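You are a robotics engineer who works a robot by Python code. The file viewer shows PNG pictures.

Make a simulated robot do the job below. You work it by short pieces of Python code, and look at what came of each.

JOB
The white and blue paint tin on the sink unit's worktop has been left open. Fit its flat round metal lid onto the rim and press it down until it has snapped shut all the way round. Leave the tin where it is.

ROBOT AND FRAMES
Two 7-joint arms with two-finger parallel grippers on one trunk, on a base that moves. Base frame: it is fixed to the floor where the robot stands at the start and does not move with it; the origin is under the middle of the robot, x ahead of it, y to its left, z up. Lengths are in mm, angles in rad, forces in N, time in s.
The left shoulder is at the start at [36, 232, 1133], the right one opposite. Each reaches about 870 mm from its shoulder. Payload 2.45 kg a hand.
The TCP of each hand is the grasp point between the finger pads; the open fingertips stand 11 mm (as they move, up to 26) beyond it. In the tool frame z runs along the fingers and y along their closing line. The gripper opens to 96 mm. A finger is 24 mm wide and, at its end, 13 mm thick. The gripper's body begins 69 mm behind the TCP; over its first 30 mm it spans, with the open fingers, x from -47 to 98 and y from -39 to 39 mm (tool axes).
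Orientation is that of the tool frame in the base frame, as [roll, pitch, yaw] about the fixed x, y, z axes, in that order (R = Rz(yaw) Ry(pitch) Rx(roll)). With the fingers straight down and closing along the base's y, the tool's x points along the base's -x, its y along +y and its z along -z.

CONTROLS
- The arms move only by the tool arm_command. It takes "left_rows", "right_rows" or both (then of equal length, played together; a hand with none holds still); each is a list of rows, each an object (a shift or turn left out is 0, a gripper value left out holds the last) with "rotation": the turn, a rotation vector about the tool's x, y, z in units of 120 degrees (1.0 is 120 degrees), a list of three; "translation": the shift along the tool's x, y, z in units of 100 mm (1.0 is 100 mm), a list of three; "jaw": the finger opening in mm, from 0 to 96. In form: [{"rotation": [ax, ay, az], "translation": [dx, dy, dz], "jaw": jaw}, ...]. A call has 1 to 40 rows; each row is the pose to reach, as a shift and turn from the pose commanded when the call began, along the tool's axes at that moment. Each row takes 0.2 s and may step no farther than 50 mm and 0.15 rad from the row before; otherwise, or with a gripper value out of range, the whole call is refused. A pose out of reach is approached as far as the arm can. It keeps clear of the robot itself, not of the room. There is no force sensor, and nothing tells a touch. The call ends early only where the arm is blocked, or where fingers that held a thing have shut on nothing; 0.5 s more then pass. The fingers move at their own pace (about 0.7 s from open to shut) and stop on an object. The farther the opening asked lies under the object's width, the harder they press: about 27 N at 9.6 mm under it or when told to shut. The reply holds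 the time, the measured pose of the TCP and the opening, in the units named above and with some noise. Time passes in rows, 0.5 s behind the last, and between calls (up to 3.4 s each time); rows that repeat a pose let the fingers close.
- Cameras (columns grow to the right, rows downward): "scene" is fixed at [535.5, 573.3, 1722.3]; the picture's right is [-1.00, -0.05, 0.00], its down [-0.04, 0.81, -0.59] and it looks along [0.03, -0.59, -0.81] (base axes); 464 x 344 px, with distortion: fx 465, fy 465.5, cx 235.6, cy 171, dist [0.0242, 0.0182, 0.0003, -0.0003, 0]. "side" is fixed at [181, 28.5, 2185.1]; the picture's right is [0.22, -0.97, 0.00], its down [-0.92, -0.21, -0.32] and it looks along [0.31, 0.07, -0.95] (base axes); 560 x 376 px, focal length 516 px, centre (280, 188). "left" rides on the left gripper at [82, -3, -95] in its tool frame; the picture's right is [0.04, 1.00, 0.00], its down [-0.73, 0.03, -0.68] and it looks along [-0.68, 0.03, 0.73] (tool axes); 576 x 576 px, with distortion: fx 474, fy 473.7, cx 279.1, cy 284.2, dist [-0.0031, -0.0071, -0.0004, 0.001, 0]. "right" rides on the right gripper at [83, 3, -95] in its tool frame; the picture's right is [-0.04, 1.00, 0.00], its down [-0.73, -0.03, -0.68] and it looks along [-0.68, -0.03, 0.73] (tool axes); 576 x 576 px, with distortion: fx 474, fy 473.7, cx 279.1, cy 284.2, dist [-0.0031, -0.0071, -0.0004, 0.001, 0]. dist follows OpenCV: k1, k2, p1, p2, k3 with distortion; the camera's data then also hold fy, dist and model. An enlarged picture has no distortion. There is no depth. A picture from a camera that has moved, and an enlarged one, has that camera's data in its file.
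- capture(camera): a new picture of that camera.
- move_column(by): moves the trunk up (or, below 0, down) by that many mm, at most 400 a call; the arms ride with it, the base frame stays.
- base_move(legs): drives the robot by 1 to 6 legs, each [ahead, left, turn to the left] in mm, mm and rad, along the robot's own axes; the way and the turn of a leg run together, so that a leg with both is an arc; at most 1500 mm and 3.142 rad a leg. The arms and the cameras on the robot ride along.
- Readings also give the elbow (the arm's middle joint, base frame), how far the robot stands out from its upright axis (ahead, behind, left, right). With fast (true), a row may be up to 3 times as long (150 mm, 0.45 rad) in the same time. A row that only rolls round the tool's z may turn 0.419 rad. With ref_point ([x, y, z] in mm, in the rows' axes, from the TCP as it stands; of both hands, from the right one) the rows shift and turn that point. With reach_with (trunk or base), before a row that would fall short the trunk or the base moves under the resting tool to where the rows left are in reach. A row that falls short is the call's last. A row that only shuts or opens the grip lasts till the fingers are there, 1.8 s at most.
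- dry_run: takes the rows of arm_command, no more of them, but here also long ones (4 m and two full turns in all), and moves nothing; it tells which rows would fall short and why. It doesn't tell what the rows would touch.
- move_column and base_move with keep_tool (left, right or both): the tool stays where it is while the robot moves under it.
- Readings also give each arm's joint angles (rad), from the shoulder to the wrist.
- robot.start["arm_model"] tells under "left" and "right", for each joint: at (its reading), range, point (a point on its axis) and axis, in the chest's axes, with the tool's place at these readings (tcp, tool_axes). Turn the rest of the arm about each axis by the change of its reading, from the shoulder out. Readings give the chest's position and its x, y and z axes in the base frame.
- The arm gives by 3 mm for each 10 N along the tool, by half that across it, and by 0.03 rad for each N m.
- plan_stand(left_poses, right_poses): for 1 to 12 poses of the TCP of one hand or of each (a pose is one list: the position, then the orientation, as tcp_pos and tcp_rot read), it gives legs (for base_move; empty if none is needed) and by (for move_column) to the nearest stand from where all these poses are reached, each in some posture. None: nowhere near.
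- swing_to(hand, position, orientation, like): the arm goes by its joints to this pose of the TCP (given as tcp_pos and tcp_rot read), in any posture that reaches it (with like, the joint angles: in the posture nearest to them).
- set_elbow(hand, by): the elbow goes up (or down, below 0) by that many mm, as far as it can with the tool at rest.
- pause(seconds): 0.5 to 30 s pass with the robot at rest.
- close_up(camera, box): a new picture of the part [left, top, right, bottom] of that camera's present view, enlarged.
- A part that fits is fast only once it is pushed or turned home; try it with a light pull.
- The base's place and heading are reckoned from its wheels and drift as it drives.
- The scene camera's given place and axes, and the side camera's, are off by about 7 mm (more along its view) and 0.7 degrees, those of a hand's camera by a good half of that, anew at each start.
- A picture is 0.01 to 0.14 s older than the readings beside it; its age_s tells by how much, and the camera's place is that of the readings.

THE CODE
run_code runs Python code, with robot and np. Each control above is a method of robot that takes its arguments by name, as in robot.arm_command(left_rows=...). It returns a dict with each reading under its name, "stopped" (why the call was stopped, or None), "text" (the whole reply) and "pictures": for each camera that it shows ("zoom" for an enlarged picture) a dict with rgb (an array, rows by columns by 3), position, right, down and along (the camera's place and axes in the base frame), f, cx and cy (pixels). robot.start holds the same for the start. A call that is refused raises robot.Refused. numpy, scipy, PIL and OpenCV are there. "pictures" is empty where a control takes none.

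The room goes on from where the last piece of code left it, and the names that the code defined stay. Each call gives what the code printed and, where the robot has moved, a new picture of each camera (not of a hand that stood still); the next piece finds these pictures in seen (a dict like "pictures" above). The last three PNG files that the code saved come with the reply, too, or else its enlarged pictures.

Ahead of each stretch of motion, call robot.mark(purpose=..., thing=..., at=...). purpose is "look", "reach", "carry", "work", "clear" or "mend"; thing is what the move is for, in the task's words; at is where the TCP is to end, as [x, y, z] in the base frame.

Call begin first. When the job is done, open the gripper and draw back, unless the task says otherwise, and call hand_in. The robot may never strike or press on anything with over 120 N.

Request:
begin()

```text
The code runs in /workdir/runs/start0.
time: 0.0
left_tcp_pos: [387.6, 235.0, 1203.8]
left_tcp_rot: [-3.14, -0.001, -3.14]
left_finger_gap: 96.0
left_joint angles: [-0.286, 2.395, 0.855, 1.854, 2.386, -1.614, 0.806]
left_elbow: [151.0, 447.7, 1375.4]
right_tcp_pos: [304.0, -75.9, 1137.0]
right_tcp_rot: [3.14, 0.001, 3.14]
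right_finger_gap: 96.0
right_joint angles: [2.745, 0.492, -2.026, 2.133, -0.667, 1.297, -1.866]
right_elbow: [191.1, -373.3, 1405.8]
trunk travel left (down, up): [-301.0, 266.0]
robot x, y, heading: [1.9, 0.4, 0.003]
stands out: [440.0, 309.0, 531.0, 443.0]
chest position: [19.7, 1.4, 1131.6]
chest axes: [[0.9969, -0.0001, -0.0782], [0.0, 1.0, -0.0009], [0.0782, 0.0009, 0.9969]]
at 0 s; pictures: scene, right, left, side
```

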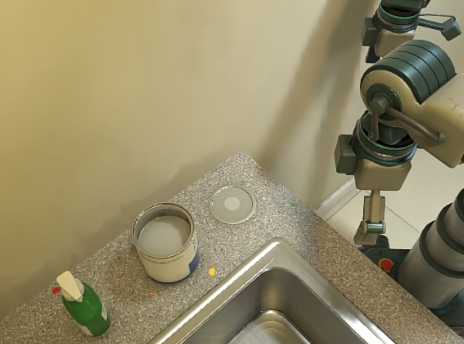

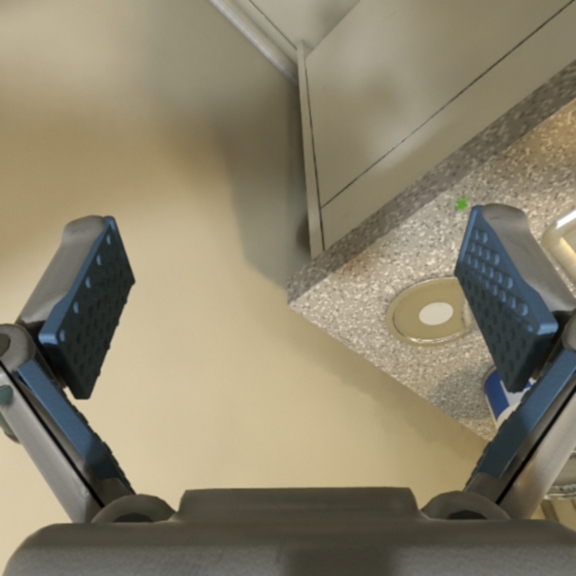

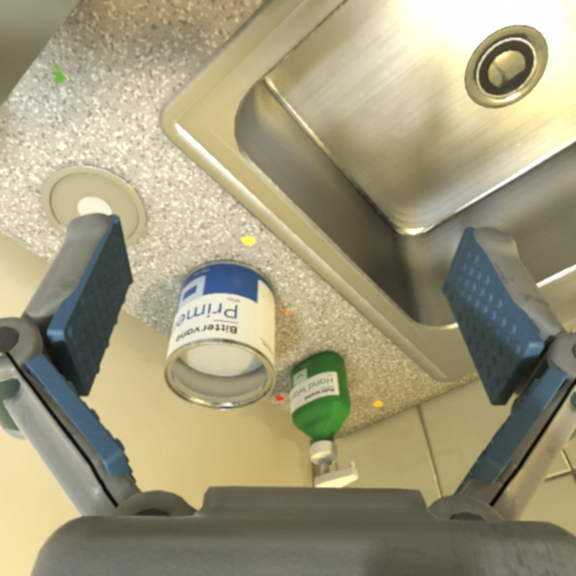

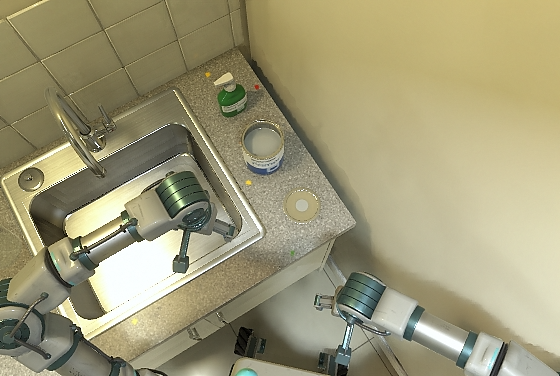

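```python
import pprint
S=robot.start
print(S.keys())
for k,v in S['pictures'].items():
    print(k,{a:(b if a!='rgb' else b.shape) for a,b in v.items()})
pprint.pprint(S['arm_model'])
z1=robot.close_up(camera='scene',box=[190,170,270,240])
z2=robot.close_up(camera='scene',box=[120,190,220,290])
z3=robot.close_up(camera='side',box=[265,170,340,240])
print(z1['text'])
print({a:(b if a!='rgb' else b.shape) for a,b in z1['pictures']['zoom'].items()})
```

```text
dict_keys(['stopped', 'text', 'time', 'left_tcp_pos', 'left_tcp_rot', 'left_finger_gap', 'left_joint angles', 'left_elbow', 'right_tcp_pos', 'right_tcp_rot', 'right_finger_gap', 'right_joint angles', 'right_elbow', 'trunk travel left (down, up)', 'robot x, y, heading', 'stands out', 'chest position', 'chest axes', 'pictures', 'arm_model'])
scene {'position': array([ 535.5,  573.3, 1722.3]), 'right': array([-0.9988, -0.0485,  0.    ]), 'down': array([-0.0392,  0.8064, -0.59  ]), 'along': array([ 0.0286, -0.5894, -0.8074]), 'f': 465.0, 'cx': 235.6, 'cy': 171.0, 'fy': 465.5, 'dist': array([ 0.0242,  0.0182,  0.0003, -0.0003,  0.    ]), 'model': 'radial', 'age_s': 0.035, 'rgb': (344, 464, 3)}
right {'position': array([ 220.7,  -74.1, 1231.6]), 'right': array([0.0404, 0.9992, 0.0013]), 'down': array([ 0.7337, -0.0306,  0.6788]), 'along': array([ 0.6783, -0.0265, -0.7343]), 'f': 474.0, 'cx': 279.1, 'cy': 284.2, 'fy': 473.7, 'dist': array([-0.0031, -0.0071, -0.0004,  0.001 ,  0.    ]), 'model': 'radial', 'age_s': 0.031, 'rgb': (576, 576, 3)}
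left {'position': array([ 305. ,  233.7, 1300.4]), 'right': array([-3.900e-02,  9.992e-01, -1.000e-04]), 'down': array([0.7335, 0.0287, 0.6791]), 'along': array([ 0.6786,  0.0265, -0.7341]), 'f': 474.0, 'cx': 279.1, 'cy': 284.2, 'fy': 473.7, 'dist': array([-0.0031, -0.0071, -0.0004,  0.001 ,  0.    ]), 'model': 'radial', 'age_s': 0.047, 'rgb': (576, 576, 3)}
side {'position': array([ 181. ,   28.5, 2185.1]), 'right': array([ 0.2246, -0.9744,  0.    ]), 'down': array([-0.9238, -0.213 , -0.3182]), 'along': array([ 0.31  ,  0.0715, -0.948 ]), 'f': 516.5, 'cx': 280.0, 'cy': 188.0, 'age_s': 0.032, 'rgb': (376, 560, 3)}
{'left': {'at': [-0.28658,
                 2.39477,
                 0.85451,
                 1.85406,
                 2.38552,
                 -1.61426,
                 0.80687],
          'axis': [[0.0001, -1.0, -0.0009],
                   [0.9601, 0.0003, -0.2797],
                   [-0.2052, -0.6786, -0.7052],
                   [0.5994, 0.4824, -0.6387],
                   [-0.6855, 0.7214, -0.0985],
                   [-0.7196, -0.6919, -0.0589],
                   [-0.0806, -0.0009, 0.9967]],
          'point': [[16.4, 160.4, 1.2],
                    [16.4, 231.4, 1.3],
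                    [37.5, 301.3, 73.9],
                    [110.4, 447.5, 252.6],
                    [192.4, 389.4, 285.8],
                    [340.1, 234.0, 307.0],
                    [344.5, 234.1, 252.2]],
          'range': [[-1.15192, 2.96706],
                    [-0.40143, 2.56563],
                    [-2.56563, 2.56563],
                    [0.03491, 2.51327],
                    [-2.86234, 2.86234],
                    [-2.00713, 2.00713],
                    [-3.00197, 3.00197]],
          'slides': [False, False, False, False, False, False, False],
          'tcp': [356.8, 234.2, 101.1],
          'tool_axes': [[-0.9967, -0.0002, -0.0806],
                        [-0.0003, 1.0, 0.0009],
                        [0.0806, 0.0009, -0.9967]]},
 'right': {'at': [2.7447,
                  0.49306,
                  -2.02598,
                  2.13349,
                  -0.66637,
                  1.2973,
                  -1.86506],
           'axis': [[0.0001, -1.0, -0.0009],
                    [0.9235, 0.0004, -0.3837],
                    [0.338, -0.474, 0.8131],
                    [-0.7496, 0.3868, 0.5371],
                    [0.3011, 0.9219, -0.2438],
                    [-0.9536, 0.291, -0.077],
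                    [0.0814, 0.0028, -0.9967]],
           'point': [[16.4, -162.4, 0.9],
                     [16.4, -233.4, 0.8],
                     [51.2, -282.2, 84.6],
                     [149.7, -372.0, 286.7],
                     [198.2, -277.9, 286.6],
                     [263.1, -79.3, 234.1],
                     [267.5, -79.1, 179.2]],
           'range': [[-1.15192, 2.96706],
                     [-0.40143, 2.56563],
                     [-2.56563, 2.56563],
                     [0.03491, 2.51327],
                     [-2.86234, 2.86234],
                     [-2.00713, 2.00713],
                     [-3.00197, 3.00197]],
           'slides': [False, False, False, False, False, False, False],
           'tcp': [279.9, -78.7, 28.1],
           'tool_axes': [[-0.9967, 0.001, -0.0814],
                         [0.0008, 1.0, 0.0029],
                         [0.0814, 0.0028, -0.9967]]}}
4.98 times; it has an f, cx and cy of its own
{'position': array([ 535.5,  573.3, 1722.3]), 'right': array([-0.9988, -0.0485,  0.    ]), 'down': array([-0.0392,  0.8064, -0.59  ]), 'along': array([ 0.0286, -0.5894, -0.8074]), 'f': 2317.2, 'cx': 259.7, 'cy': 4.7, 'age_s': 0.035, 'rgb': (348, 464, 3)}
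at 0 s; pictures: 002_zoom.png, 003_zoom.png, 004_zoom.png
```

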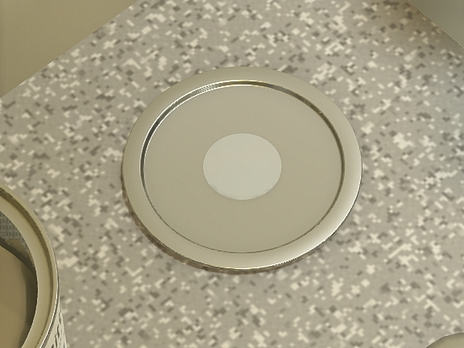

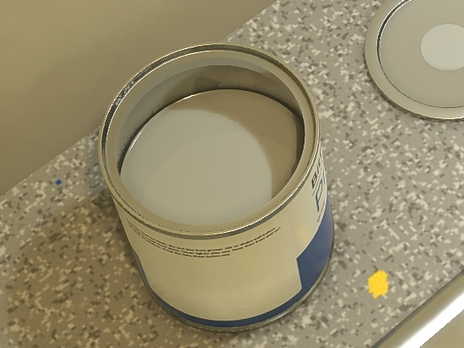

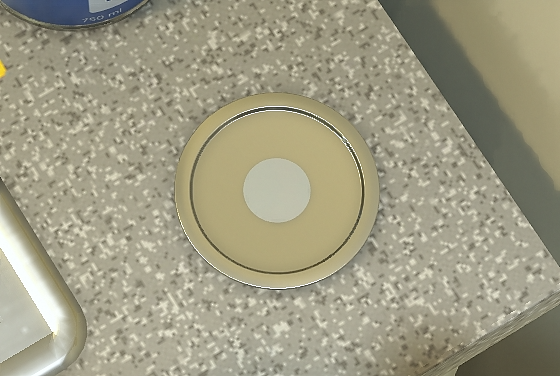

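```python
z4=robot.close_up(camera='right',box=[380,262,480,362])
z5=robot.close_up(camera='left',box=[30,145,160,275])
z6=robot.close_up(camera='left',box=[135,250,305,420])
```

```text
at 0 s; pictures: 005_zoom.png, 006_zoom.png, 007_zoom.png
```

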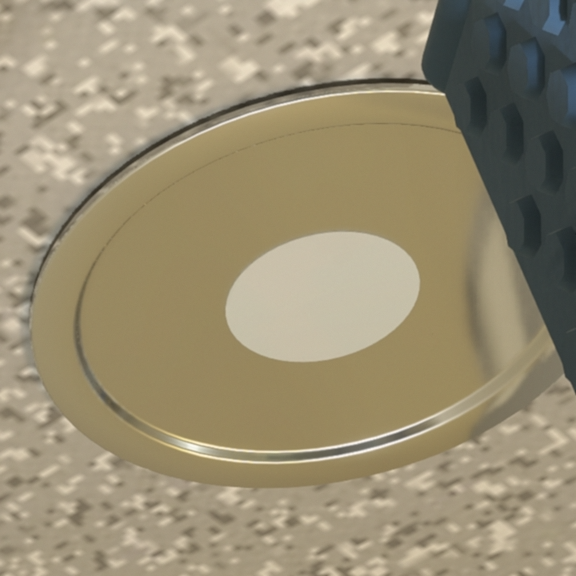

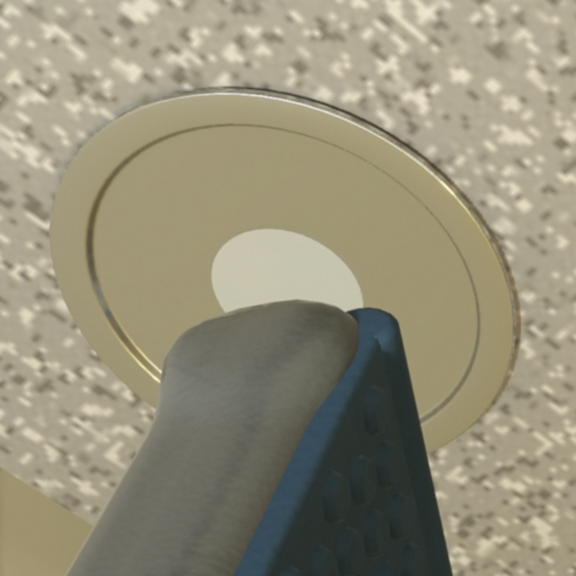

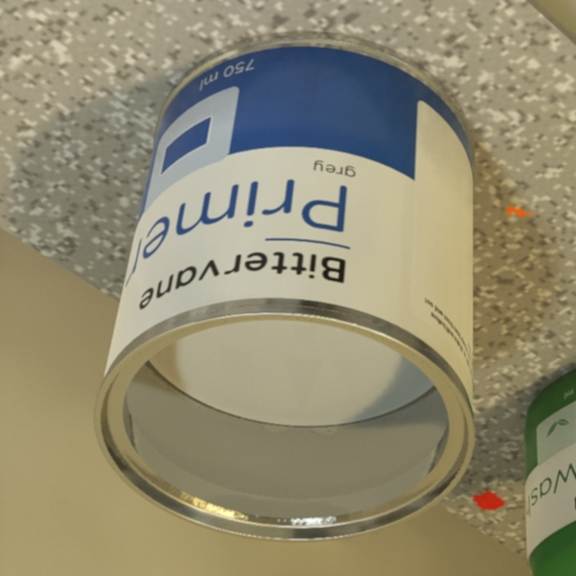

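```python
import cv2
from scipy.spatial.transform import Rotation as Rot
from scipy.optimize import least_squares
from PIL import Image
def ray(c,u,v):
    if 'dist' in c:
        K=np.array([[c['f'],0,c['cx']],[0,c.get('fy',c['f']),c['cy']],[0,0,1]])
        x,y=cv2.undistortPoints(np.array([[[u,v]]],float),K,np.array(c['dist']))[0,0]
    else:
        x=(u-c['cx'])/c['f'];y=(v-c['cy'])/c['f']
    d=np.array(c['along'])+x*np.array(c['right'])+y*np.array(c['down'])
    return np.array(c['position'],float),d/np.linalg.norm(d)
def proj(c,P):
    P=np.atleast_2d(P)-c['position']
    Q=np.stack([P@c['right'],P@c['down'],P@c['along']],1)
    K=np.array([[c['f'],0,c['cx']],[0,c.get('fy',c['f']),c['cy']],[0,0,1]])
    return cv2.projectPoints(Q,np.zeros(3),np.zeros(3),K,np.array(c.get('dist',np.zeros(5)),float))[0][:,0]
def tri(obs):
    A=np.zeros((3,3));b=np.zeros(3);R=[ray(*o) for o in obs]
    for p,d in R:
        M=np.eye(3)-np.outer(d,d);A+=M;b+=M@p
    X=np.linalg.solve(A,b)
    return X.round(1),[round(float(np.linalg.norm(np.cross(X-p,d))),1) for p,d in R]
def onz(c,u,v,z):
    p,d=ray(c,u,v);return p+d*(z-p[2])/d[2]
Z=lambda r:r['pictures']['zoom']
P=S['pictures']
print('lid',tri([(Z(z1),242,166.5),(Z(z3),276.5,190),(Z(z4),322.5,296.5),(Z(z5),287,289)]))
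print('lid hand',tri([(Z(z4),322.5,296.5),(Z(z5),287,289)]))
print('green',tri([(P['scene'],295,204),(P['right'],461,203),(P['left'],59,75),(P['side'],292.5,253.5)]))
print('green hand',tri([(P['right'],461,203),(P['left'],59,75)]))
print('yellow',tri([(P['scene'],212,271.5),(P['left'],248,240.5),(P['side'],248.5,182.5)]))
z7=robot.close_up(camera='side',box=[220,105,310,185])
z8=robot.close_up(camera='side',box=[170,20,400,300])
z9=robot.close_up(camera='right',box=[456,350,576,560])
```

```text
lid (array([566.9,  63.6, 911.1]), [0.7, 5.0, 4.6, 5.4])
lid hand (array([568.4,  65.9, 910.9]), [4.4, 4.4])
green (array([439. ,  60.3, 910.6]), [1.6, 4.2, 6.8, 5.3])
green hand (array([442.4,  63.7, 906.7]), [4.1, 4.1])
yellow (array([597.3, 212.2, 912.8]), [3.0, 5.0, 5.6])
at 0 s; pictures: 008_zoom.png, 009_zoom.png, 010_zoom.png
```

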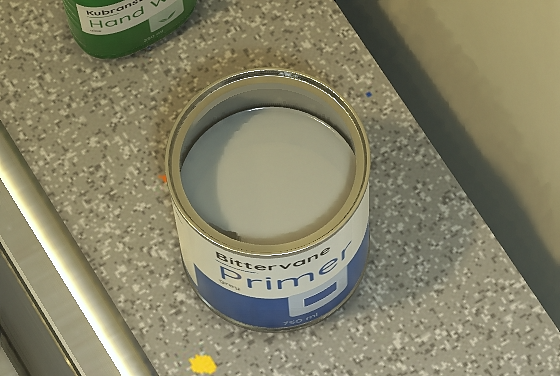

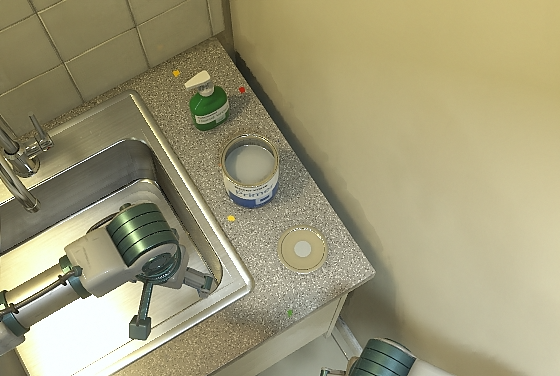

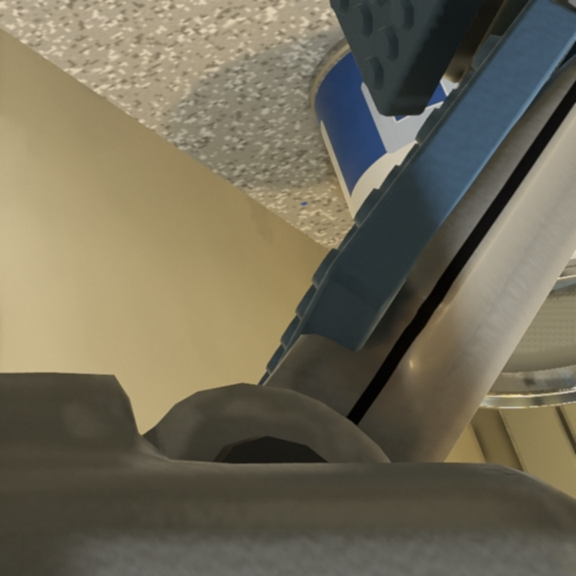

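```python
def save(name,img,scale=1):
    if scale!=1: img=cv2.resize(img,None,fx=scale,fy=scale,interpolation=cv2.INTER_CUBIC)
    Image.fromarray(img).save(name)
def rect(c,z,x0,x1,y0,y1,res):
    # top view: columns = -y, rows = -x
    xs=np.arange(x1,x0,-res);ys=np.arange(y1,y0,-res)
    X,Y=np.meshgrid(xs,ys,indexing='ij')
    Pw=np.stack([X.ravel(),Y.ravel(),np.full(X.size,z)],1)
    uv=projf(c,Pw).reshape(len(xs),len(ys),2).astype(np.float32)
    return cv2.remap(c['rgb'],uv[...,0],uv[...,1],cv2.INTER_CUBIC)
def projf(c,P):
    P=np.atleast_2d(P)-c['position']
    zc=P@c['along'];x=P@c['right']/zc;y=P@c['down']/zc
    if 'dist' in c:
        k1,k2,p1,p2,k3=c['dist'];r2=x*x+y*y;s=1+k1*r2+k2*r2*r2+k3*r2**3
        x,y=x*s+2*p1*x*y+p2*(r2+2*x*x),y*s+p1*(r2+2*y*y)+2*p2*x*y
    return np.stack([c['f']*x+c['cx'],c.get('fy',c['f'])*y+c['cy']],1)
ims=[rect(Z(z),914,505,630,0,125,0.25) for z in (z1,z3,z4,z5)]
save('a.png',np.vstack([np.hstack(ims[:2]),np.hstack(ims[2:])]))
ims=[rect(P[k],909,300,950,-150,450,1.2) for k in ('scene','side','left','right')]
save('b.png',np.vstack([np.hstack(ims[:2]),np.hstack(ims[2:])]))
print(tri([(Z(z2),210.5,139),(Z(z6),284,422),(Z(z7),268,160.5)]))
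```

```text
(array([ 676.5,  189.8, 1023.7]), [2.9, 3.4, 4.0])
at 0 s; pictures: a.png, b.png
```

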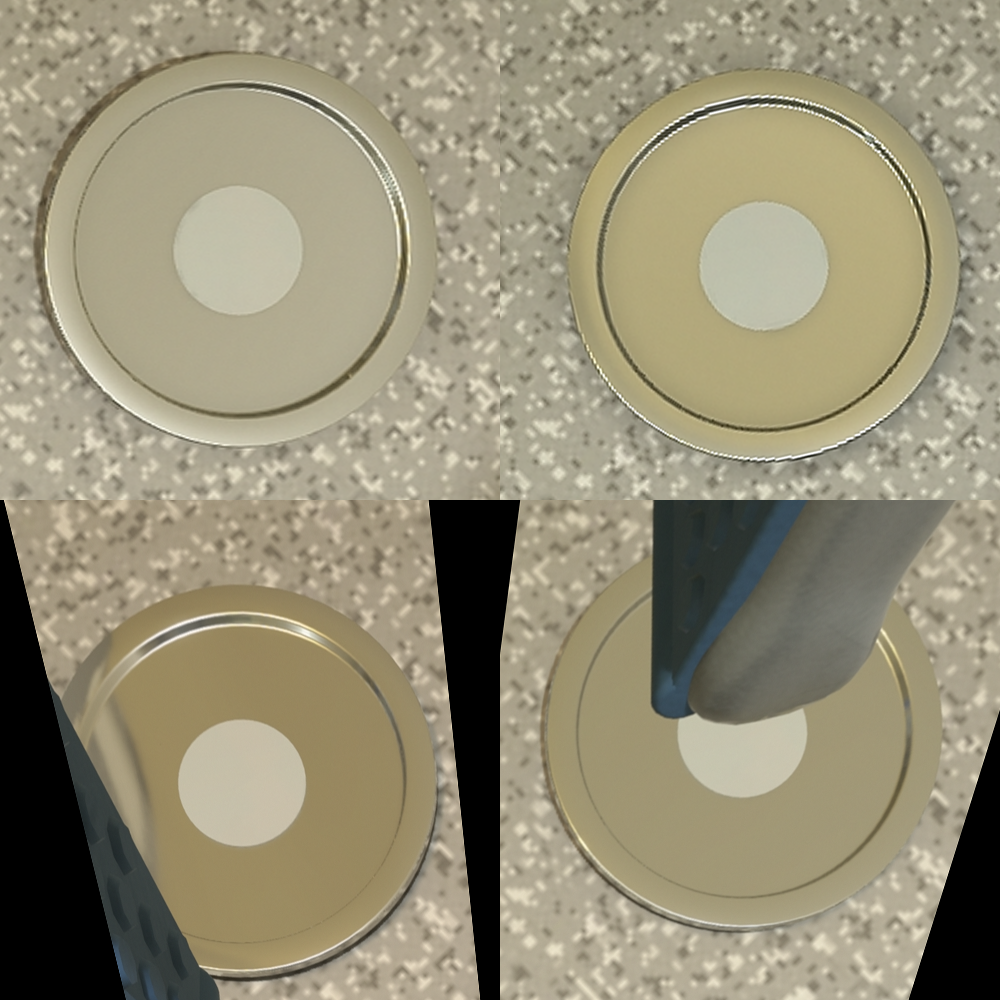

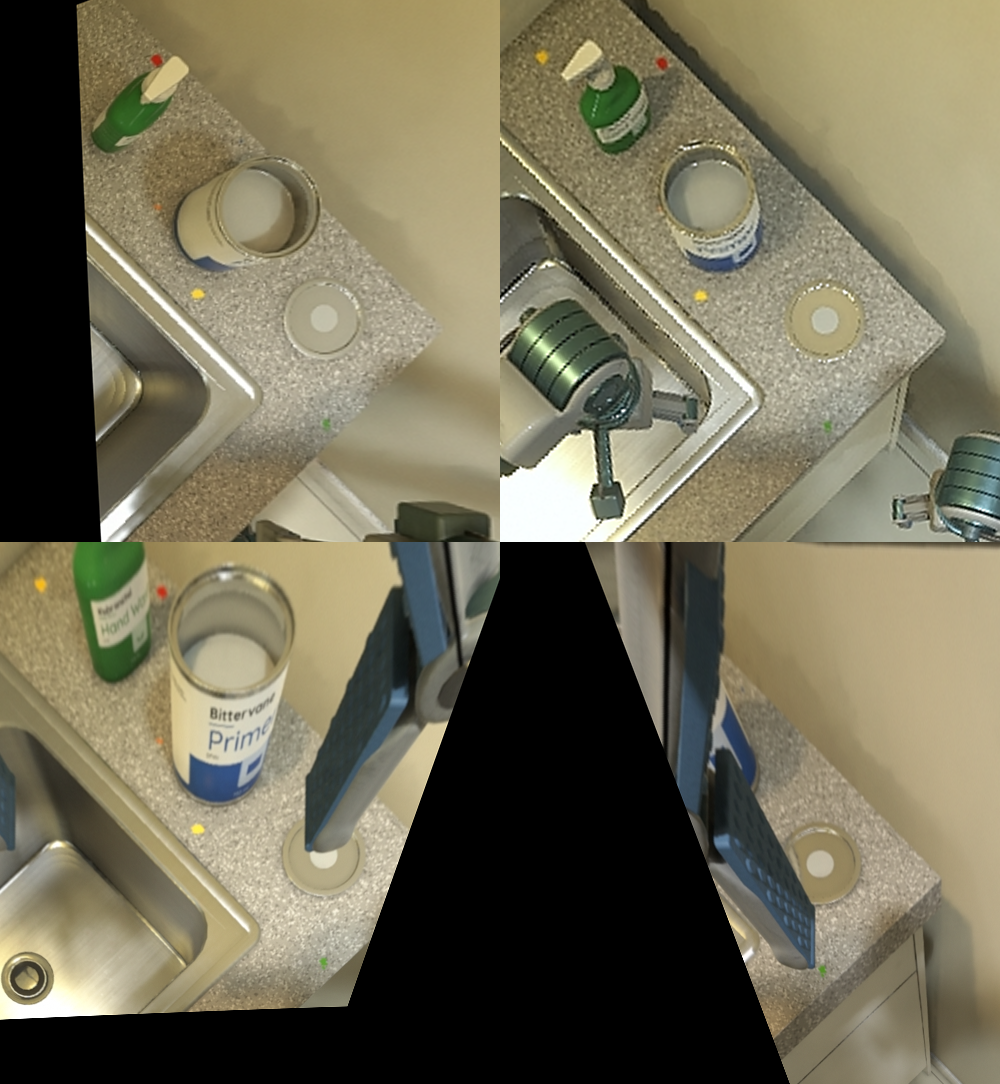

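```python
def zoom_at(cam,c,Pw,half):
    u,v=projf(c,np.array(Pw,float))[0]
    H,W=c['rgb'].shape[:2]
    hw=half*W/H
    u=min(max(u,hw),W-hw);v=min(max(v,half),H-half)
    return robot.close_up(camera=cam,box=[float(u-hw),float(v-half),float(u+hw),float(v+half)])['pictures']['zoom']
sites=[(560,-20),(505,30),(450,75),(400,130),(500,105),(570,150),(625,105),(665,90),(600,225),(680,275),(760,200),(830,290),(860,380),(610,20),(380,200),(770,340)]
halfs={'scene':34,'side':32,'left':50,'right':50}
zs={}
for s in sites:
    for cam in halfs:
        u,v=projf(P[cam],np.array([*s,909.]))[0];H,W=P[cam]['rgb'].shape[:2]
        if 5<u<W-5 and 5<v<H-5:
            zs[s,cam]=zoom_at(cam,P[cam],[*s,909],halfs[cam])
def hp(im):
    g=cv2.cvtColor(im,cv2.COLOR_RGB2GRAY).astype(np.float32)
    return cv2.GaussianBlur(g,(0,0),2)-cv2.GaussianBlur(g,(0,0),12)
def match(ca,cb,s,z=909,h=12,m=16,res=0.25):
    A=hp(rect(ca,z,s[0]-h,s[0]+h,s[1]-h,s[1]+h,res));B=hp(rect(cb,z,s[0]-h-m,s[0]+h+m,s[1]-h-m,s[1]+h+m,res))
    r=cv2.matchTemplate(B,A,cv2.TM_CCOEFF_NORMED)
    i,j=np.unravel_index(np.argmax(r),r.shape)
    if not(0<i<r.shape[0]-1 and 0<j<r.shape[1]-1): return None,0
    di=0.5*(r[i-1,j]-r[i+1,j])/(r[i-1,j]-2*r[i,j]+r[i+1,j]);dj=0.5*(r[i,j-1]-r[i,j+1])/(r[i,j-1]-2*r[i,j]+r[i,j+1])
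    return np.array([m-(i+di)*res,m-(j+dj)*res]),float(r[i,j])
M={}
for s in sites:
    for cam in ('scene','left','right'):
        if (s,cam) in zs:
            d,q=match(zs[s,'side'],zs[s,cam],s)
            if q>0.55: M[s,cam]=d;print(s,cam,d.round(2),round(q,2))
save('a.png',np.zeros((8,8,3),np.uint8))
```

```text
(560, -20) scene [3.62 4.26] 0.98
(560, -20) right [-3.02  6.82] 0.97
(505, 30) scene [3.05 3.92] 0.99
(505, 30) left [8.39 4.73] 0.96
(505, 30) right [-1.95  7.1 ] 0.95
(450, 75) scene [2.5  3.52] 0.98
(450, 75) left [8.36 6.13] 0.96
(400, 130) scene [1.77 3.32] 0.98
(400, 130) left [8.59 7.45] 0.96
(500, 105) scene [2.52 4.08] 0.98
(500, 105) left [9.2  5.65] 0.97
(570, 150) scene [2.67 4.96] 0.98
(570, 150) left [10.73  5.01] 0.97
(625, 105) scene [3.19 5.25] 0.96
(625, 105) left [10.98  3.62] 0.97
(625, 105) right [-1.82  6.22] 0.97
(665, 90) left [11.64  2.87] 0.71
(665, 90) right [-2.38  5.9 ] 0.97
(600, 225) scene [2.33 5.59] 0.93
(600, 225) left [11.89  5.32] 0.9
(680, 275) scene [2.59 6.65] 0.98
(680, 275) left [13.72  4.75] 0.97
(610, 20) scene [3.67 4.85] 0.97
(610, 20) right [-2.99  6.38] 0.94
(380, 200) scene [1.15 3.55] 0.76
at 0 s; pictures: a.png
```

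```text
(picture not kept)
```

```python
cams=['scene','side','left','right']
def corr(c,d):
    # d: shift (camera axes, mm), rotation (camera axes, rad)
    A=np.stack([c['right'],c['down'],c['along']],1).astype(float)
    U,_,Vt=np.linalg.svd(A);A=U@Vt
    B=A@Rot.from_rotvec(d[3:]).as_matrix()
    o=dict(c);o['position']=np.array(c['position'])+A@d[:3];o['right'],o['down'],o['along']=B.T
    return o
used=sorted({s for s,_ in M})
obs=[]
for i,s in enumerate(used):
    obs.append((i,'side',zs[s,'side'],projf(zs[s,'side'],np.array([*s,909.]))[0]))
    for cam in ('scene','left','right'):
        if (s,cam) in M:
            obs.append((i,cam,zs[s,cam],projf(zs[s,cam],np.array([*(np.array(s)+M[s,cam]),909.]))[0]))
sig={'scene':np.array([4,4,7,.007,.007,.007]),'side':np.array([4,4,7,.007,.007,.007]),'left':np.array([2.3,2.3,3,.004,.004,.004]),'right':np.array([2.3,2.3,3,.004,.004,.004])}
def res(x):
    D={c:x[6*i:6*i+6] for i,c in enumerate(cams)};z=x[24];pts=x[25:].reshape(-1,2)
    r=[D[c]/sig[c] for c in cams]
    for i,cam,c,uv in obs:
        r.append((projf(corr(c,D[cam]),np.array([*pts[i],z]))[0]-uv)/0.4)
    return np.concatenate(r)
x0=np.concatenate([np.zeros(24),[909],np.array(used,float).ravel()])
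sol=least_squares(res,x0,x_scale='jac')
D={c:sol.x[6*i:6*i+6] for i,c in enumerate(cams)};zt=sol.x[24]
cov=np.linalg.inv(sol.jac.T@sol.jac)
print(zt,np.sqrt(cov[24,24]),sol.cost,len(sol.fun))
for c in cams: print(c,D[c].round(4))
L=[corr(Z(z),D[c]) for z,c in ((z1,'scene'),(z3,'side'),(z4,'right'),(z5,'left'))]
T=[corr(Z(z),D[c]) for z,c in ((z2,'scene'),(z7,'side'),(z6,'left'))]
print(tri([(L[0],242,166.5),(L[1],276.5,190),(L[2],322.5,296.5)]))
print(tri([(T[0],210.5,139),(T[2],284,422),(T[1],268,160.5)]))
ims=[rect(c,zt+5,505,630,0,125,0.25) for c in L]
save('a.png',np.vstack([np.hstack(ims[:2]),np.hstack(ims[2:])]))
ims=[rect(c,1024,613,738,127,252,0.25) for c in T]
save('b.png',np.hstack(ims))
```

```text
909.1063467389836 2.9116971848862603 12.491939745510962 98
scene [-3.4049e+00  3.2705e+00  6.9570e-01  1.9000e-03  4.6000e-03  1.3300e-02]
side [-2.9983e+00 -1.8660e+00 -2.5831e+00  2.1000e-03 -1.6000e-03  7.4000e-03]
left [-2.6669e+00 -2.6467e+00 -2.3240e+00  6.2000e-03  8.3000e-03 -1.9000e-03]
right [ 0.8753  1.7171  0.3112 -0.005  -0.0045 -0.003 ]
(array([567.4,  65.5, 910.9]), [0.1, 0.2, 0.1])
(array([ 678.4,  191.6, 1020.9]), [0.8, 0.7, 1.4])
at 0 s; pictures: a.png, b.png
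```

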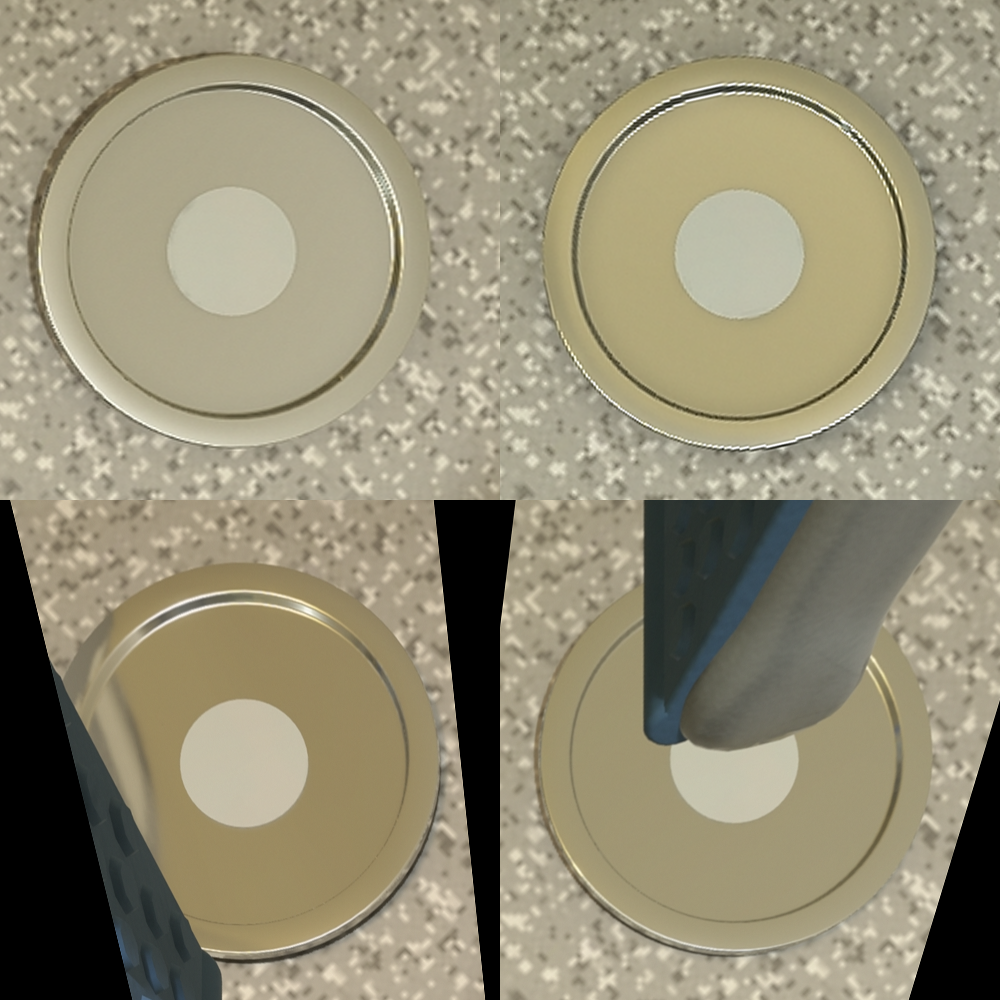

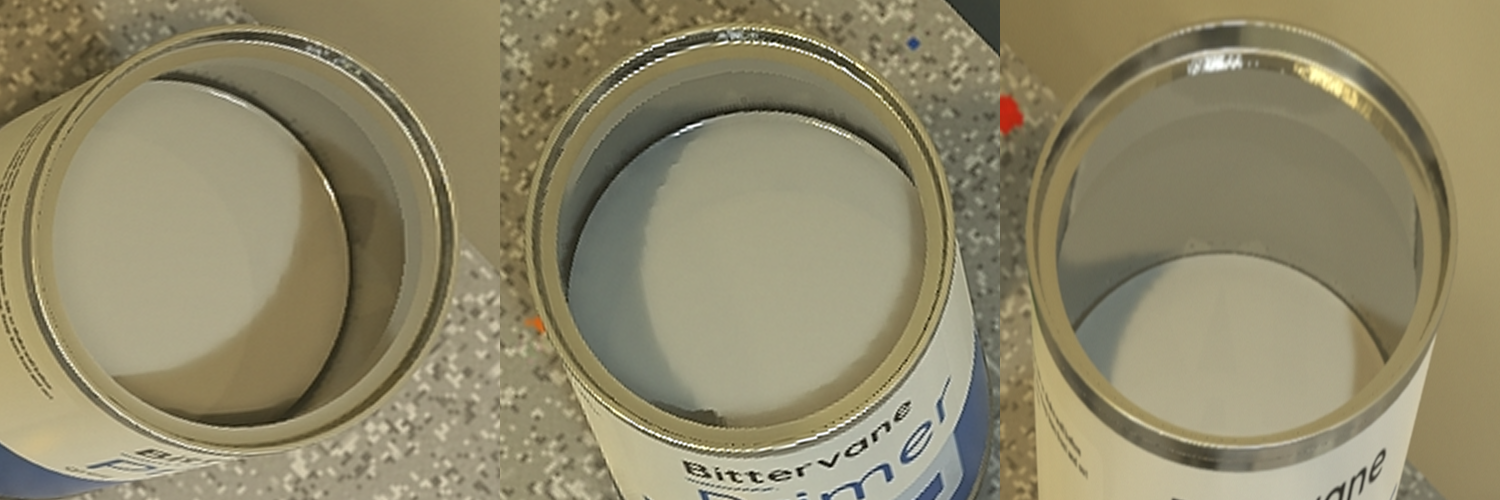

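```python
PC={c:corr(P[c],D[c]) for c in cams}
print('corner',onz(PC['side'],356,223,zt),onz(PC['right'],289,305,zt))
print('front edge',onz(PC['right'],575,98,zt),'side edge',onz(PC['right'],488,441,zt))
print('skirting floor',onz(PC['right'],240,0,0),onz(PC['right'],297,57,0),onz(PC['side'],334,262,0),onz(PC['side'],405,375,0))
print('base front',onz(PC['side'],240,328,200),onz(PC['side'],335,355,200),onz(PC['side'],240,357,280))
dn=[np.pi,0,np.pi]
for poses in ([[567,110,938,*dn],[678,236,1050,*dn]],[[567,110,938,*dn],[678,236,1050,*dn],[723,191,1030,*dn],[723,191,1060,*dn],[633,191,1030,*dn]]):
    print(robot.plan_stand(left_poses=poses)['text'])
    print(robot.plan_stand(right_poses=poses)['text'])
a=robot.close_up(camera='scene',box=[330,180,420,260])
b=robot.close_up(camera='right',box=[0,200,210,410])
c=robot.close_up(camera='side',box=[200,250,420,376])
```

```text
corner [551.99007175 -79.24257076 909.10634674] [551.94058343 -78.57556565 909.10634674]
front edge [357.74518796 121.72535017 909.10634674] side edge [823.77564976 182.30494677 909.10634674]
skirting floor [ 480.93190211 -178.73839383    0.        ] [609.74009284 -50.52345196   0.        ] [625.92545981 -96.1245454    0.        ] [ 242.13889543 -455.97473814    0.        ]
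base front [265.90473603 211.07761927 200.        ] [ 249.0177347  -151.67508404  200.        ] [166.91143627 179.96889743 280.        ]
legs: [[75.0, 0.0, 0.0], [0.0, 0.0, -0.262]]
by: 0.0
legs: [[75.0, 0.0, 0.0], [0.0, 0.0, 1.047]]
by: 0.0
legs: [[75.0, 0.0, 0.0], [0.0, 0.0, -0.524]]
by: 0.0
legs: [[75.0, 0.0, 0.0], [0.0, 0.0, 1.047]]
by: 0.0
at 0 s; pictures: scene, side, 071_zoom.png, 072_zoom.png, 073_zoom.png
```

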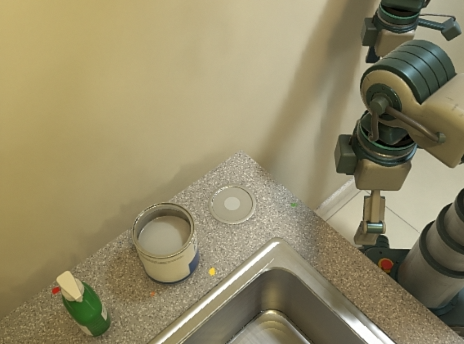

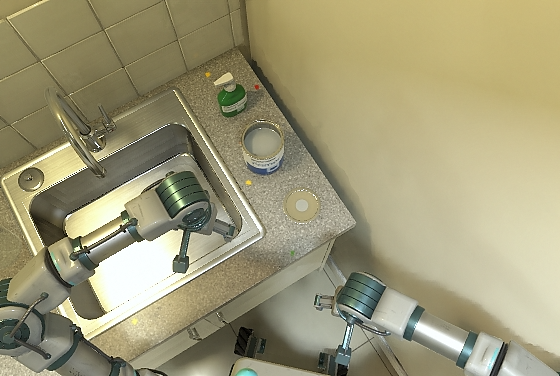

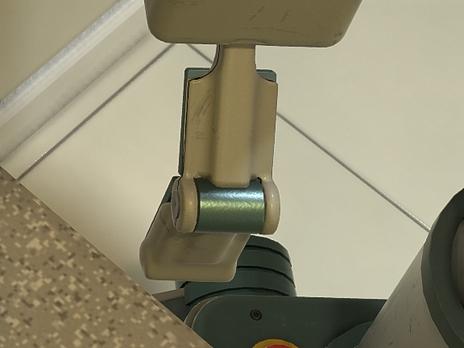

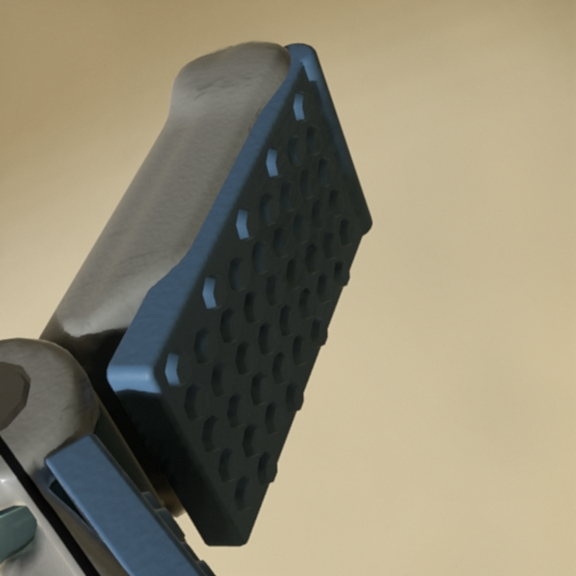

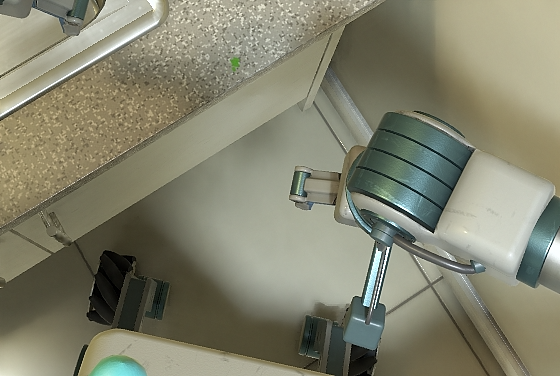

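```python
def Rm(rpy): return Rot.from_euler('xyz',rpy)
cmd={'p':np.array(S['left_tcp_pos'],float),'R':Rm(S['left_tcp_rot'])}
def ori(yaw,lean=0,leandir=0):
    # fingers down, turned by yaw (deg); lean (deg): fingers point towards leandir
    R=Rot.from_euler('z',yaw,degrees=True)*Rm([np.pi,0,np.pi])
    a=np.radians(leandir)
    return Rot.from_rotvec(np.radians(lean)*np.array([np.sin(a),-np.cos(a),0]))*R
def row(p,R,jaw=None):
    r={'translation':(cmd['R'].inv().apply(np.array(p,float)-cmd['p'])/100).tolist(),'rotation':((cmd['R'].inv()*R).as_rotvec()/np.radians(120)).tolist()}
    if jaw is not None: r['jaw']=float(jaw)
    return r
def dry(ps): return robot.dry_run(left_rows=[row(*p) for p in ps])['text']
print(ori(0,20,0).as_matrix().round(2))
for p,R in [([567,110,938],ori(0)),([522,65,938],ori(90)),([522,65,938],ori(-90)),([678,236,1050],ori(0)),([633,191,1050],ori(90)),([633,191,1050],ori(-90)),([646,223,1050],ori(45)),([678,191,1030],ori(0)),([678,191,1030],ori(0,10)),([722,191,1030],ori(0,10)),([722,191,1030],ori(0,20))]:
    print(p,R.as_euler('xyz').round(2),dry([(p,R)]),'\n')
```

```text
[[-0.94  0.    0.34]
 [ 0.    1.    0.  ]
 [-0.34  0.   -0.94]]
[567, 110, 938] [3.14 0.   3.14] left hand would fall short: row 1 (row 1: joint 1, 2 at its end (1 is at the shoulder); short by 85.0 mm and 0.0 rad; another posture of the arm reaches the last pose; with reach_with the robot looks for a place from which the rows are in reach) 

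[522, 65, 938] [-3.14  0.   -1.57] left hand would fall short: row 1 (row 1: joint 1, 2 at its end (1 is at the shoulder); short by 104.0 mm and 0.471 rad; another posture of the arm reaches the last pose; with reach_with the robot looks for a place from which the rows are in reach) 

[522, 65, 938] [3.14 0.   1.57] left hand would fall short: row 1 (row 1: joint 1, 2 at its end (1 is at the shoulder); short by 104.0 mm and 0.471 rad; another posture of the arm reaches the last pose; with reach_with the robot looks for a place from which the rows are in reach) 

[678, 236, 1050] [3.14 0.   3.14] left hand would fall short: row 1 (row 1: joint 1, 2 at its end (1 is at the shoulder); short by 93.0 mm and 0.0 rad; another posture of the arm reaches the last pose; with reach_with the robot looks for a place from which the rows are in reach) 

[633, 191, 1050] [-3.14  0.   -1.57] left hand would fall short: row 1 (row 1: joint 1, 2 at its end (1 is at the shoulder); short by 73.0 mm and 0.367 rad; another posture of the arm reaches the last pose; with reach_with the robot looks for a place from which the rows are in reach) 

[633, 191, 1050] [3.14 0.   1.57] left hand would fall short: row 1 (row 1: joint 1, 2 at its end (1 is at the shoulder); short by 73.0 mm and 0.367 rad; another posture of the arm reaches the last pose; with reach_with the robot looks for a place from which the rows are in reach) 

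[646, 223, 1050] [-3.14  0.   -2.36] left hand would fall short: row 1 (row 1: joint 1, 2 at its end (1 is at the shoulder); short by 63.0 mm and 0.157 rad; another posture of the arm reaches the last pose; with reach_with the robot looks for a place from which the rows are in reach) 

[678, 191, 1030] [3.14 0.   3.14] left hand would fall short: row 1 (row 1: joint 1, 2 at its end (1 is at the shoulder); short by 119.0 mm and 0.0 rad; another posture of the arm reaches the last pose; with reach_with the robot looks for a place from which the rows are in reach) 

[678, 191, 1030] [3.14 0.17 3.14] left hand would fall short: row 1 (row 1: joint 1, 2 at its end (1 is at the shoulder); short by 86.0 mm and 0.035 rad; another posture of the arm reaches the last pose; with reach_with the robot looks for a place from which the rows are in reach) 

[722, 191, 1030] [3.14 0.17 3.14] left hand would fall short: row 1 (row 1: joint 1, 2 at its end (1 is at the shoulder); short by 138.0 mm and 0.07 rad; another posture of the arm reaches the last pose; with reach_with the robot looks for a place from which the rows are in reach) 

[722, 191, 1030] [3.14 0.35 3.14] left hand would fall short: row 1 (row 1: joint 1, 2 at its end (1 is at the shoulder); short by 103.0 mm and 0.087 rad; another posture of the arm reaches the last pose; with reach_with the robot looks for a place from which the rows are in reach)
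at 0 s; pictures: scene, side
```

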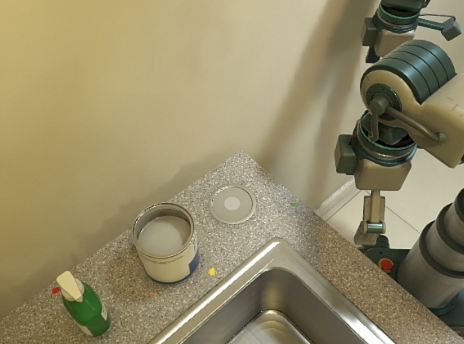

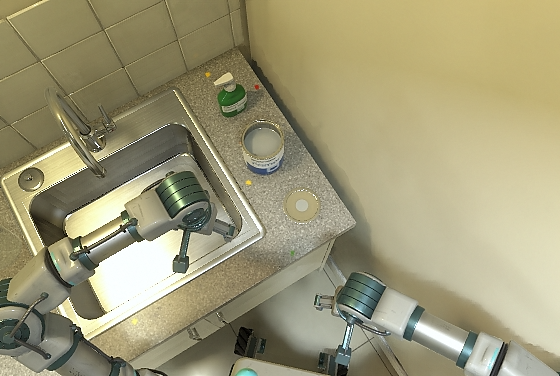

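```python
AM=S['arm_model']
def fk(h,q):
    m=AM[h];R=np.eye(3);t=np.zeros(3);pts=[]
    for a,p,q0,qi in zip(m['axis'],m['point'],m['at'],q):
        a=np.array(a);a=a/np.linalg.norm(a);p=np.array(p)
        pts.append(R@p+t)
        Ri=Rot.from_rotvec(a*(qi-q0)).as_matrix()
        t=t+R@(p-Ri@p);R=R@Ri
    return R@np.array(m['tcp'])+t,R@np.array(m['tool_axes']).T,pts
def chest(dx=0,dy=0,th=0,dz=0):
    Rz=Rot.from_euler('z',th,degrees=True).as_matrix()
    return Rz@np.array(S['chest position'])+[dx,dy,dz],Rz@np.array(S['chest axes']).T
def ik(h,p,R,ch,q0=None):
    cp,cR=ch;m=AM[h];rg=np.array(m['range']);q0=np.array(m['at'] if q0 is None else q0)
    def f(q):
        a,B,_=fk(h,q)
        mg=np.minimum(q-rg[:,0],rg[:,1]-q)
        return np.concatenate([cR@a+cp-p,200*(Rot.from_matrix(cR@B)*R.inv()).as_rotvec(),0.5*(q-q0),6*np.maximum(0,0.4-mg)])
    s=least_squares(f,np.clip(q0,rg[:,0]+1e-3,rg[:,1]-1e-3),bounds=(rg[:,0],rg[:,1]))
    q=s.x;mg=np.minimum(q-rg[:,0],rg[:,1]-q)
    return q,np.linalg.norm(s.fun[:6]),mg.min(),int(mg.argmin())+1,cR@fk(h,q)[2][3]+cp
for h,st in [('left',(0,0,-30,0)),('left',(0,0,-45,0)),('left',(40,20,-35,0)),('left',(40,20,-45,0)),('left',(30,20,-35,-100)),('right',(0,0,30,0)),('right',(0,0,44,0)),('right',(20,30,35,0))]:
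    print(h,st)
    for p,R in [([567,110,938],ori(0)),([535,33,938],ori(-45)),([678,236,1050],ori(0)),([678,191,1030],ori(0)),([722,191,1050],ori(0))]:
        q,e,mg,j,el=ik(h,np.array(p),R,chest(*st))
        print('  ',p,q.round(2),round(e,1),round(mg,2),j,el.round())
a=robot.close_up(camera='side',box=[310,240,420,376])
```

```text
left (0, 0, -30, 0)
   [567, 110, 938] [-0.61  2.11  0.46  1.93  1.88 -1.17  1.12] 0.0 0.46 2 [ 412.  363. 1260.]
   [535, 33, 938] [-0.8   2.23  0.7   1.97  1.86 -1.17  0.56] 0.0 0.34 2 [ 440.  314. 1259.]
   [678, 236, 1050] [-0.49  2.05  0.49  1.38  1.99 -1.52  0.57] 0.0 0.49 6 [ 396.  384. 1261.]
   [678, 191, 1030] [-0.58  2.12  0.51  1.42  2.03 -1.43  0.65] 0.0 0.44 2 [ 410.  360. 1267.]
   [722, 191, 1050] [-0.77  2.19  0.69  1.15  2.03 -1.52  0.53] 0.0 0.37 2 [ 434.  327. 1258.]
left (0, 0, -45, 0)
   [567, 110, 938] [-0.77  1.41  0.97  2.11  1.53 -1.72  1.19] 0.0 0.28 6 [ 424.  390. 1097.]
   [535, 33, 938] [-0.47  1.69  0.53  2.18  1.64 -1.5   0.66] 0.0 0.34 4 [ 466.  343. 1165.]
   [678, 236, 1050] [ 0.29  2.17 -0.54  1.56  2.17 -1.34  0.47] 0.0 0.4 2 [ 388.  355. 1312.]
   [678, 191, 1030] [-0.77  1.51  1.2   1.61  1.54 -1.93  0.76] 0.0 0.08 6 [ 442.  374. 1127.]
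   [722, 191, 1050] [ 0.04  1.88  0.01  1.38  1.88 -1.61  0.6 ] 0.0 0.4 6 [ 445.  346. 1236.]
left (40, 20, -35, 0)
   [567, 110, 938] [-0.47  1.92  0.42  2.13  1.75 -1.28  1.31] 0.0 0.38 4 [ 460.  398. 1229.]
   [535, 33, 938] [-0.67  2.17  0.6   2.15  1.82 -1.15  0.73] 0.0 0.36 4 [ 491.  324. 1266.]
   [678, 236, 1050] [-0.07  1.88  0.22  1.65  1.88 -1.61  0.75] 0.0 0.4 6 [ 427.  430. 1235.]
   [678, 191, 1030] [-0.33  1.9   0.44  1.68  1.87 -1.55  0.85] 0.0 0.45 6 [ 448.  411. 1233.]
   [722, 191, 1050] [-0.45  2.03  0.47  1.45  1.98 -1.52  0.71] 0.0 0.49 6 [ 463.  376. 1261.]
left (40, 20, -45, 0)
   [567, 110, 938] [-0.77  1.42  0.96  2.25  1.56 -1.72  1.34] 0.0 0.26 4 [ 466.  408. 1099.]
   [535, 33, 938] [-0.46  1.78  0.49  2.29  1.67 -1.41  0.81] 0.0 0.23 4 [ 513.  347. 1192.]
   [678, 236, 1050] [ 0.45  2.17 -0.59  1.75  2.1  -1.36  0.62] 0.0 0.39 2 [ 408.  396. 1308.]
   [678, 191, 1030] [ 0.28  2.17 -0.47  1.79  2.12 -1.27  0.71] 0.0 0.4 2 [ 429.  373. 1315.]
   [722, 191, 1050] [ 0.16  2.07 -0.27  1.58  2.07 -1.42  0.66] 0.0 0.5 2 [ 457.  364. 1289.]
left (30, 20, -35, -100)
   [567, 110, 938] [-0.28  1.98  0.48  2.04  1.95 -1.48  1.23] 0.0 0.48 4 [ 434.  399. 1162.]
   [535, 33, 938] [-0.5   2.17  0.69  2.06  2.02 -1.37  0.63] 0.0 0.4 2 [ 458.  338. 1194.]
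   [678, 236, 1050] [-0.06  2.17  0.13  1.44  2.17 -1.62  0.58] 0.0 0.39 6 [ 400.  387. 1223.]
   [678, 191, 1030] [-0.2   2.14  0.32  1.49  2.11 -1.61  0.71] 0.0 0.4 6 [ 422.  378. 1208.]
   [722, 191, 1050] [-0.38  2.21  0.43  1.23  2.14 -1.66  0.57] 0.0 0.35 6 [ 444.  341. 1213.]
right (0, 0, 30, 0)
   [567, 110, 938] [ 2.07  0.56 -2.17  1.56 -1.19  1.23 -1.79] 0.0 0.4 3 [ 474. -179. 1240.]
   [535, 33, 938] [ 2.13  0.8  -2.17  1.86 -1.31  1.26 -0.92] 0.0 0.39 3 [ 466. -264. 1235.]
   [678, 236, 1050] [ 1.88 -0.07 -2.13  0.19 -0.97  1.64 -2.39] 17.4 0.15 4 [ 413.   26. 1196.]
   [678, 191, 1030] [ 1.92  0.08 -2.17  0.43 -0.94  1.6  -2.34] 0.0 0.4 3 [ 440.  -18. 1210.]
   [722, 191, 1050] [ 1.88  0.03 -2.09  0.19 -1.03  1.62 -2.48] 23.9 0.15 4 [4.310e+02 1.000e+00 1.195e+03]
right (0, 0, 44, 0)
   [567, 110, 938] [ 2.13  0.97 -2.17  1.81 -1.35  1.32 -1.64] 0.0 0.39 3 [ 517. -196. 1216.]
   [535, 33, 938] [ 2.19  1.23 -2.17  2.07 -1.45  1.42 -0.81] 0.0 0.4 3 [ 498. -280. 1189.]
   [678, 236, 1050] [ 2.06  0.43 -2.17  0.8  -1.02  1.56 -2.13] 0.0 0.4 3 [ 488.  -19. 1245.]
   [678, 191, 1030] [ 2.1   0.6  -2.17  1.05 -1.09  1.49 -2.06] 0.0 0.4 3 [ 505.  -76. 1247.]
   [722, 191, 1050] [ 2.03  0.49 -2.17  0.68 -1.04  1.59 -2.27] 0.0 0.4 3 [ 498.  -34. 1235.]
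right (20, 30, 35, 0)
   [567, 110, 938] [ 2.12  0.8  -2.17  1.8  -1.3   1.26 -1.67] 0.0 0.39 3 [ 508. -190. 1233.]
   [535, 33, 938] [ 2.17  1.06 -2.17  2.06 -1.41  1.34 -0.84] 0.0 0.39 3 [ 489. -275. 1212.]
   [678, 236, 1050] [ 2.05  0.28 -2.17  0.78 -0.96  1.54 -2.16] 0.0 0.4 3 [ 481.  -14. 1249.]
   [678, 191, 1030] [ 2.09  0.44 -2.17  1.03 -1.02  1.47 -2.09] 0.0 0.4 3 [ 497.  -70. 1254.]
   [722, 191, 1050] [ 2.02  0.32 -2.17  0.65 -0.99  1.58 -2.3 ] 0.0 0.4 3 [ 491.  -27. 1236.]
at 0 s; pictures: 087_zoom.png
```

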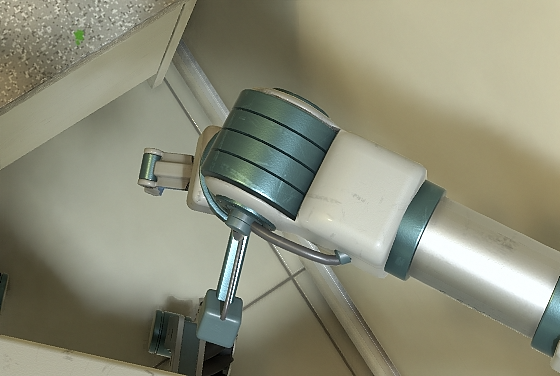

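```python
def polar(c,ctr,z,r0,r1,res=0.1,n=1080):
    th=np.linspace(0,2*np.pi,n,endpoint=False);rs=np.arange(r1,r0,-res)
    Rr,Th=np.meshgrid(rs,th,indexing='ij')
    Pw=np.stack([ctr[0]+(Rr*np.cos(Th)).ravel(),ctr[1]+(Rr*np.sin(Th)).ravel(),np.full(Rr.size,z)],1)
    uv=projf(c,Pw).reshape(len(rs),n,2).astype(np.float32)
    im=cv2.remap(c['rgb'],uv[...,0],uv[...,1],cv2.INTER_CUBIC).copy()
    for r in range(int(np.ceil(r0))+1,int(r1)):
        y=int(round((r1-r)/res))
        for x in range(0,n,n//8): im[y,x:x+(10 if r%5==0 else 4)]=(255,0,0)
        if r%5==0: cv2.putText(im,str(r),(12,y+4),0,0.4,(255,0,0))
    return im
save('a.png',np.vstack([polar(c,(567.4,65.5),914.5,34,56) for c in L]))
save('b.png',np.vstack([polar(c,(678.4,191.6),1021,34,62) for c in T]))
a=robot.close_up(camera='right',box=[384,270,434,320])
save('c.png',Z(a)['rgb'])
```

```text
at 0 s; pictures: a.png, b.png, c.png
```

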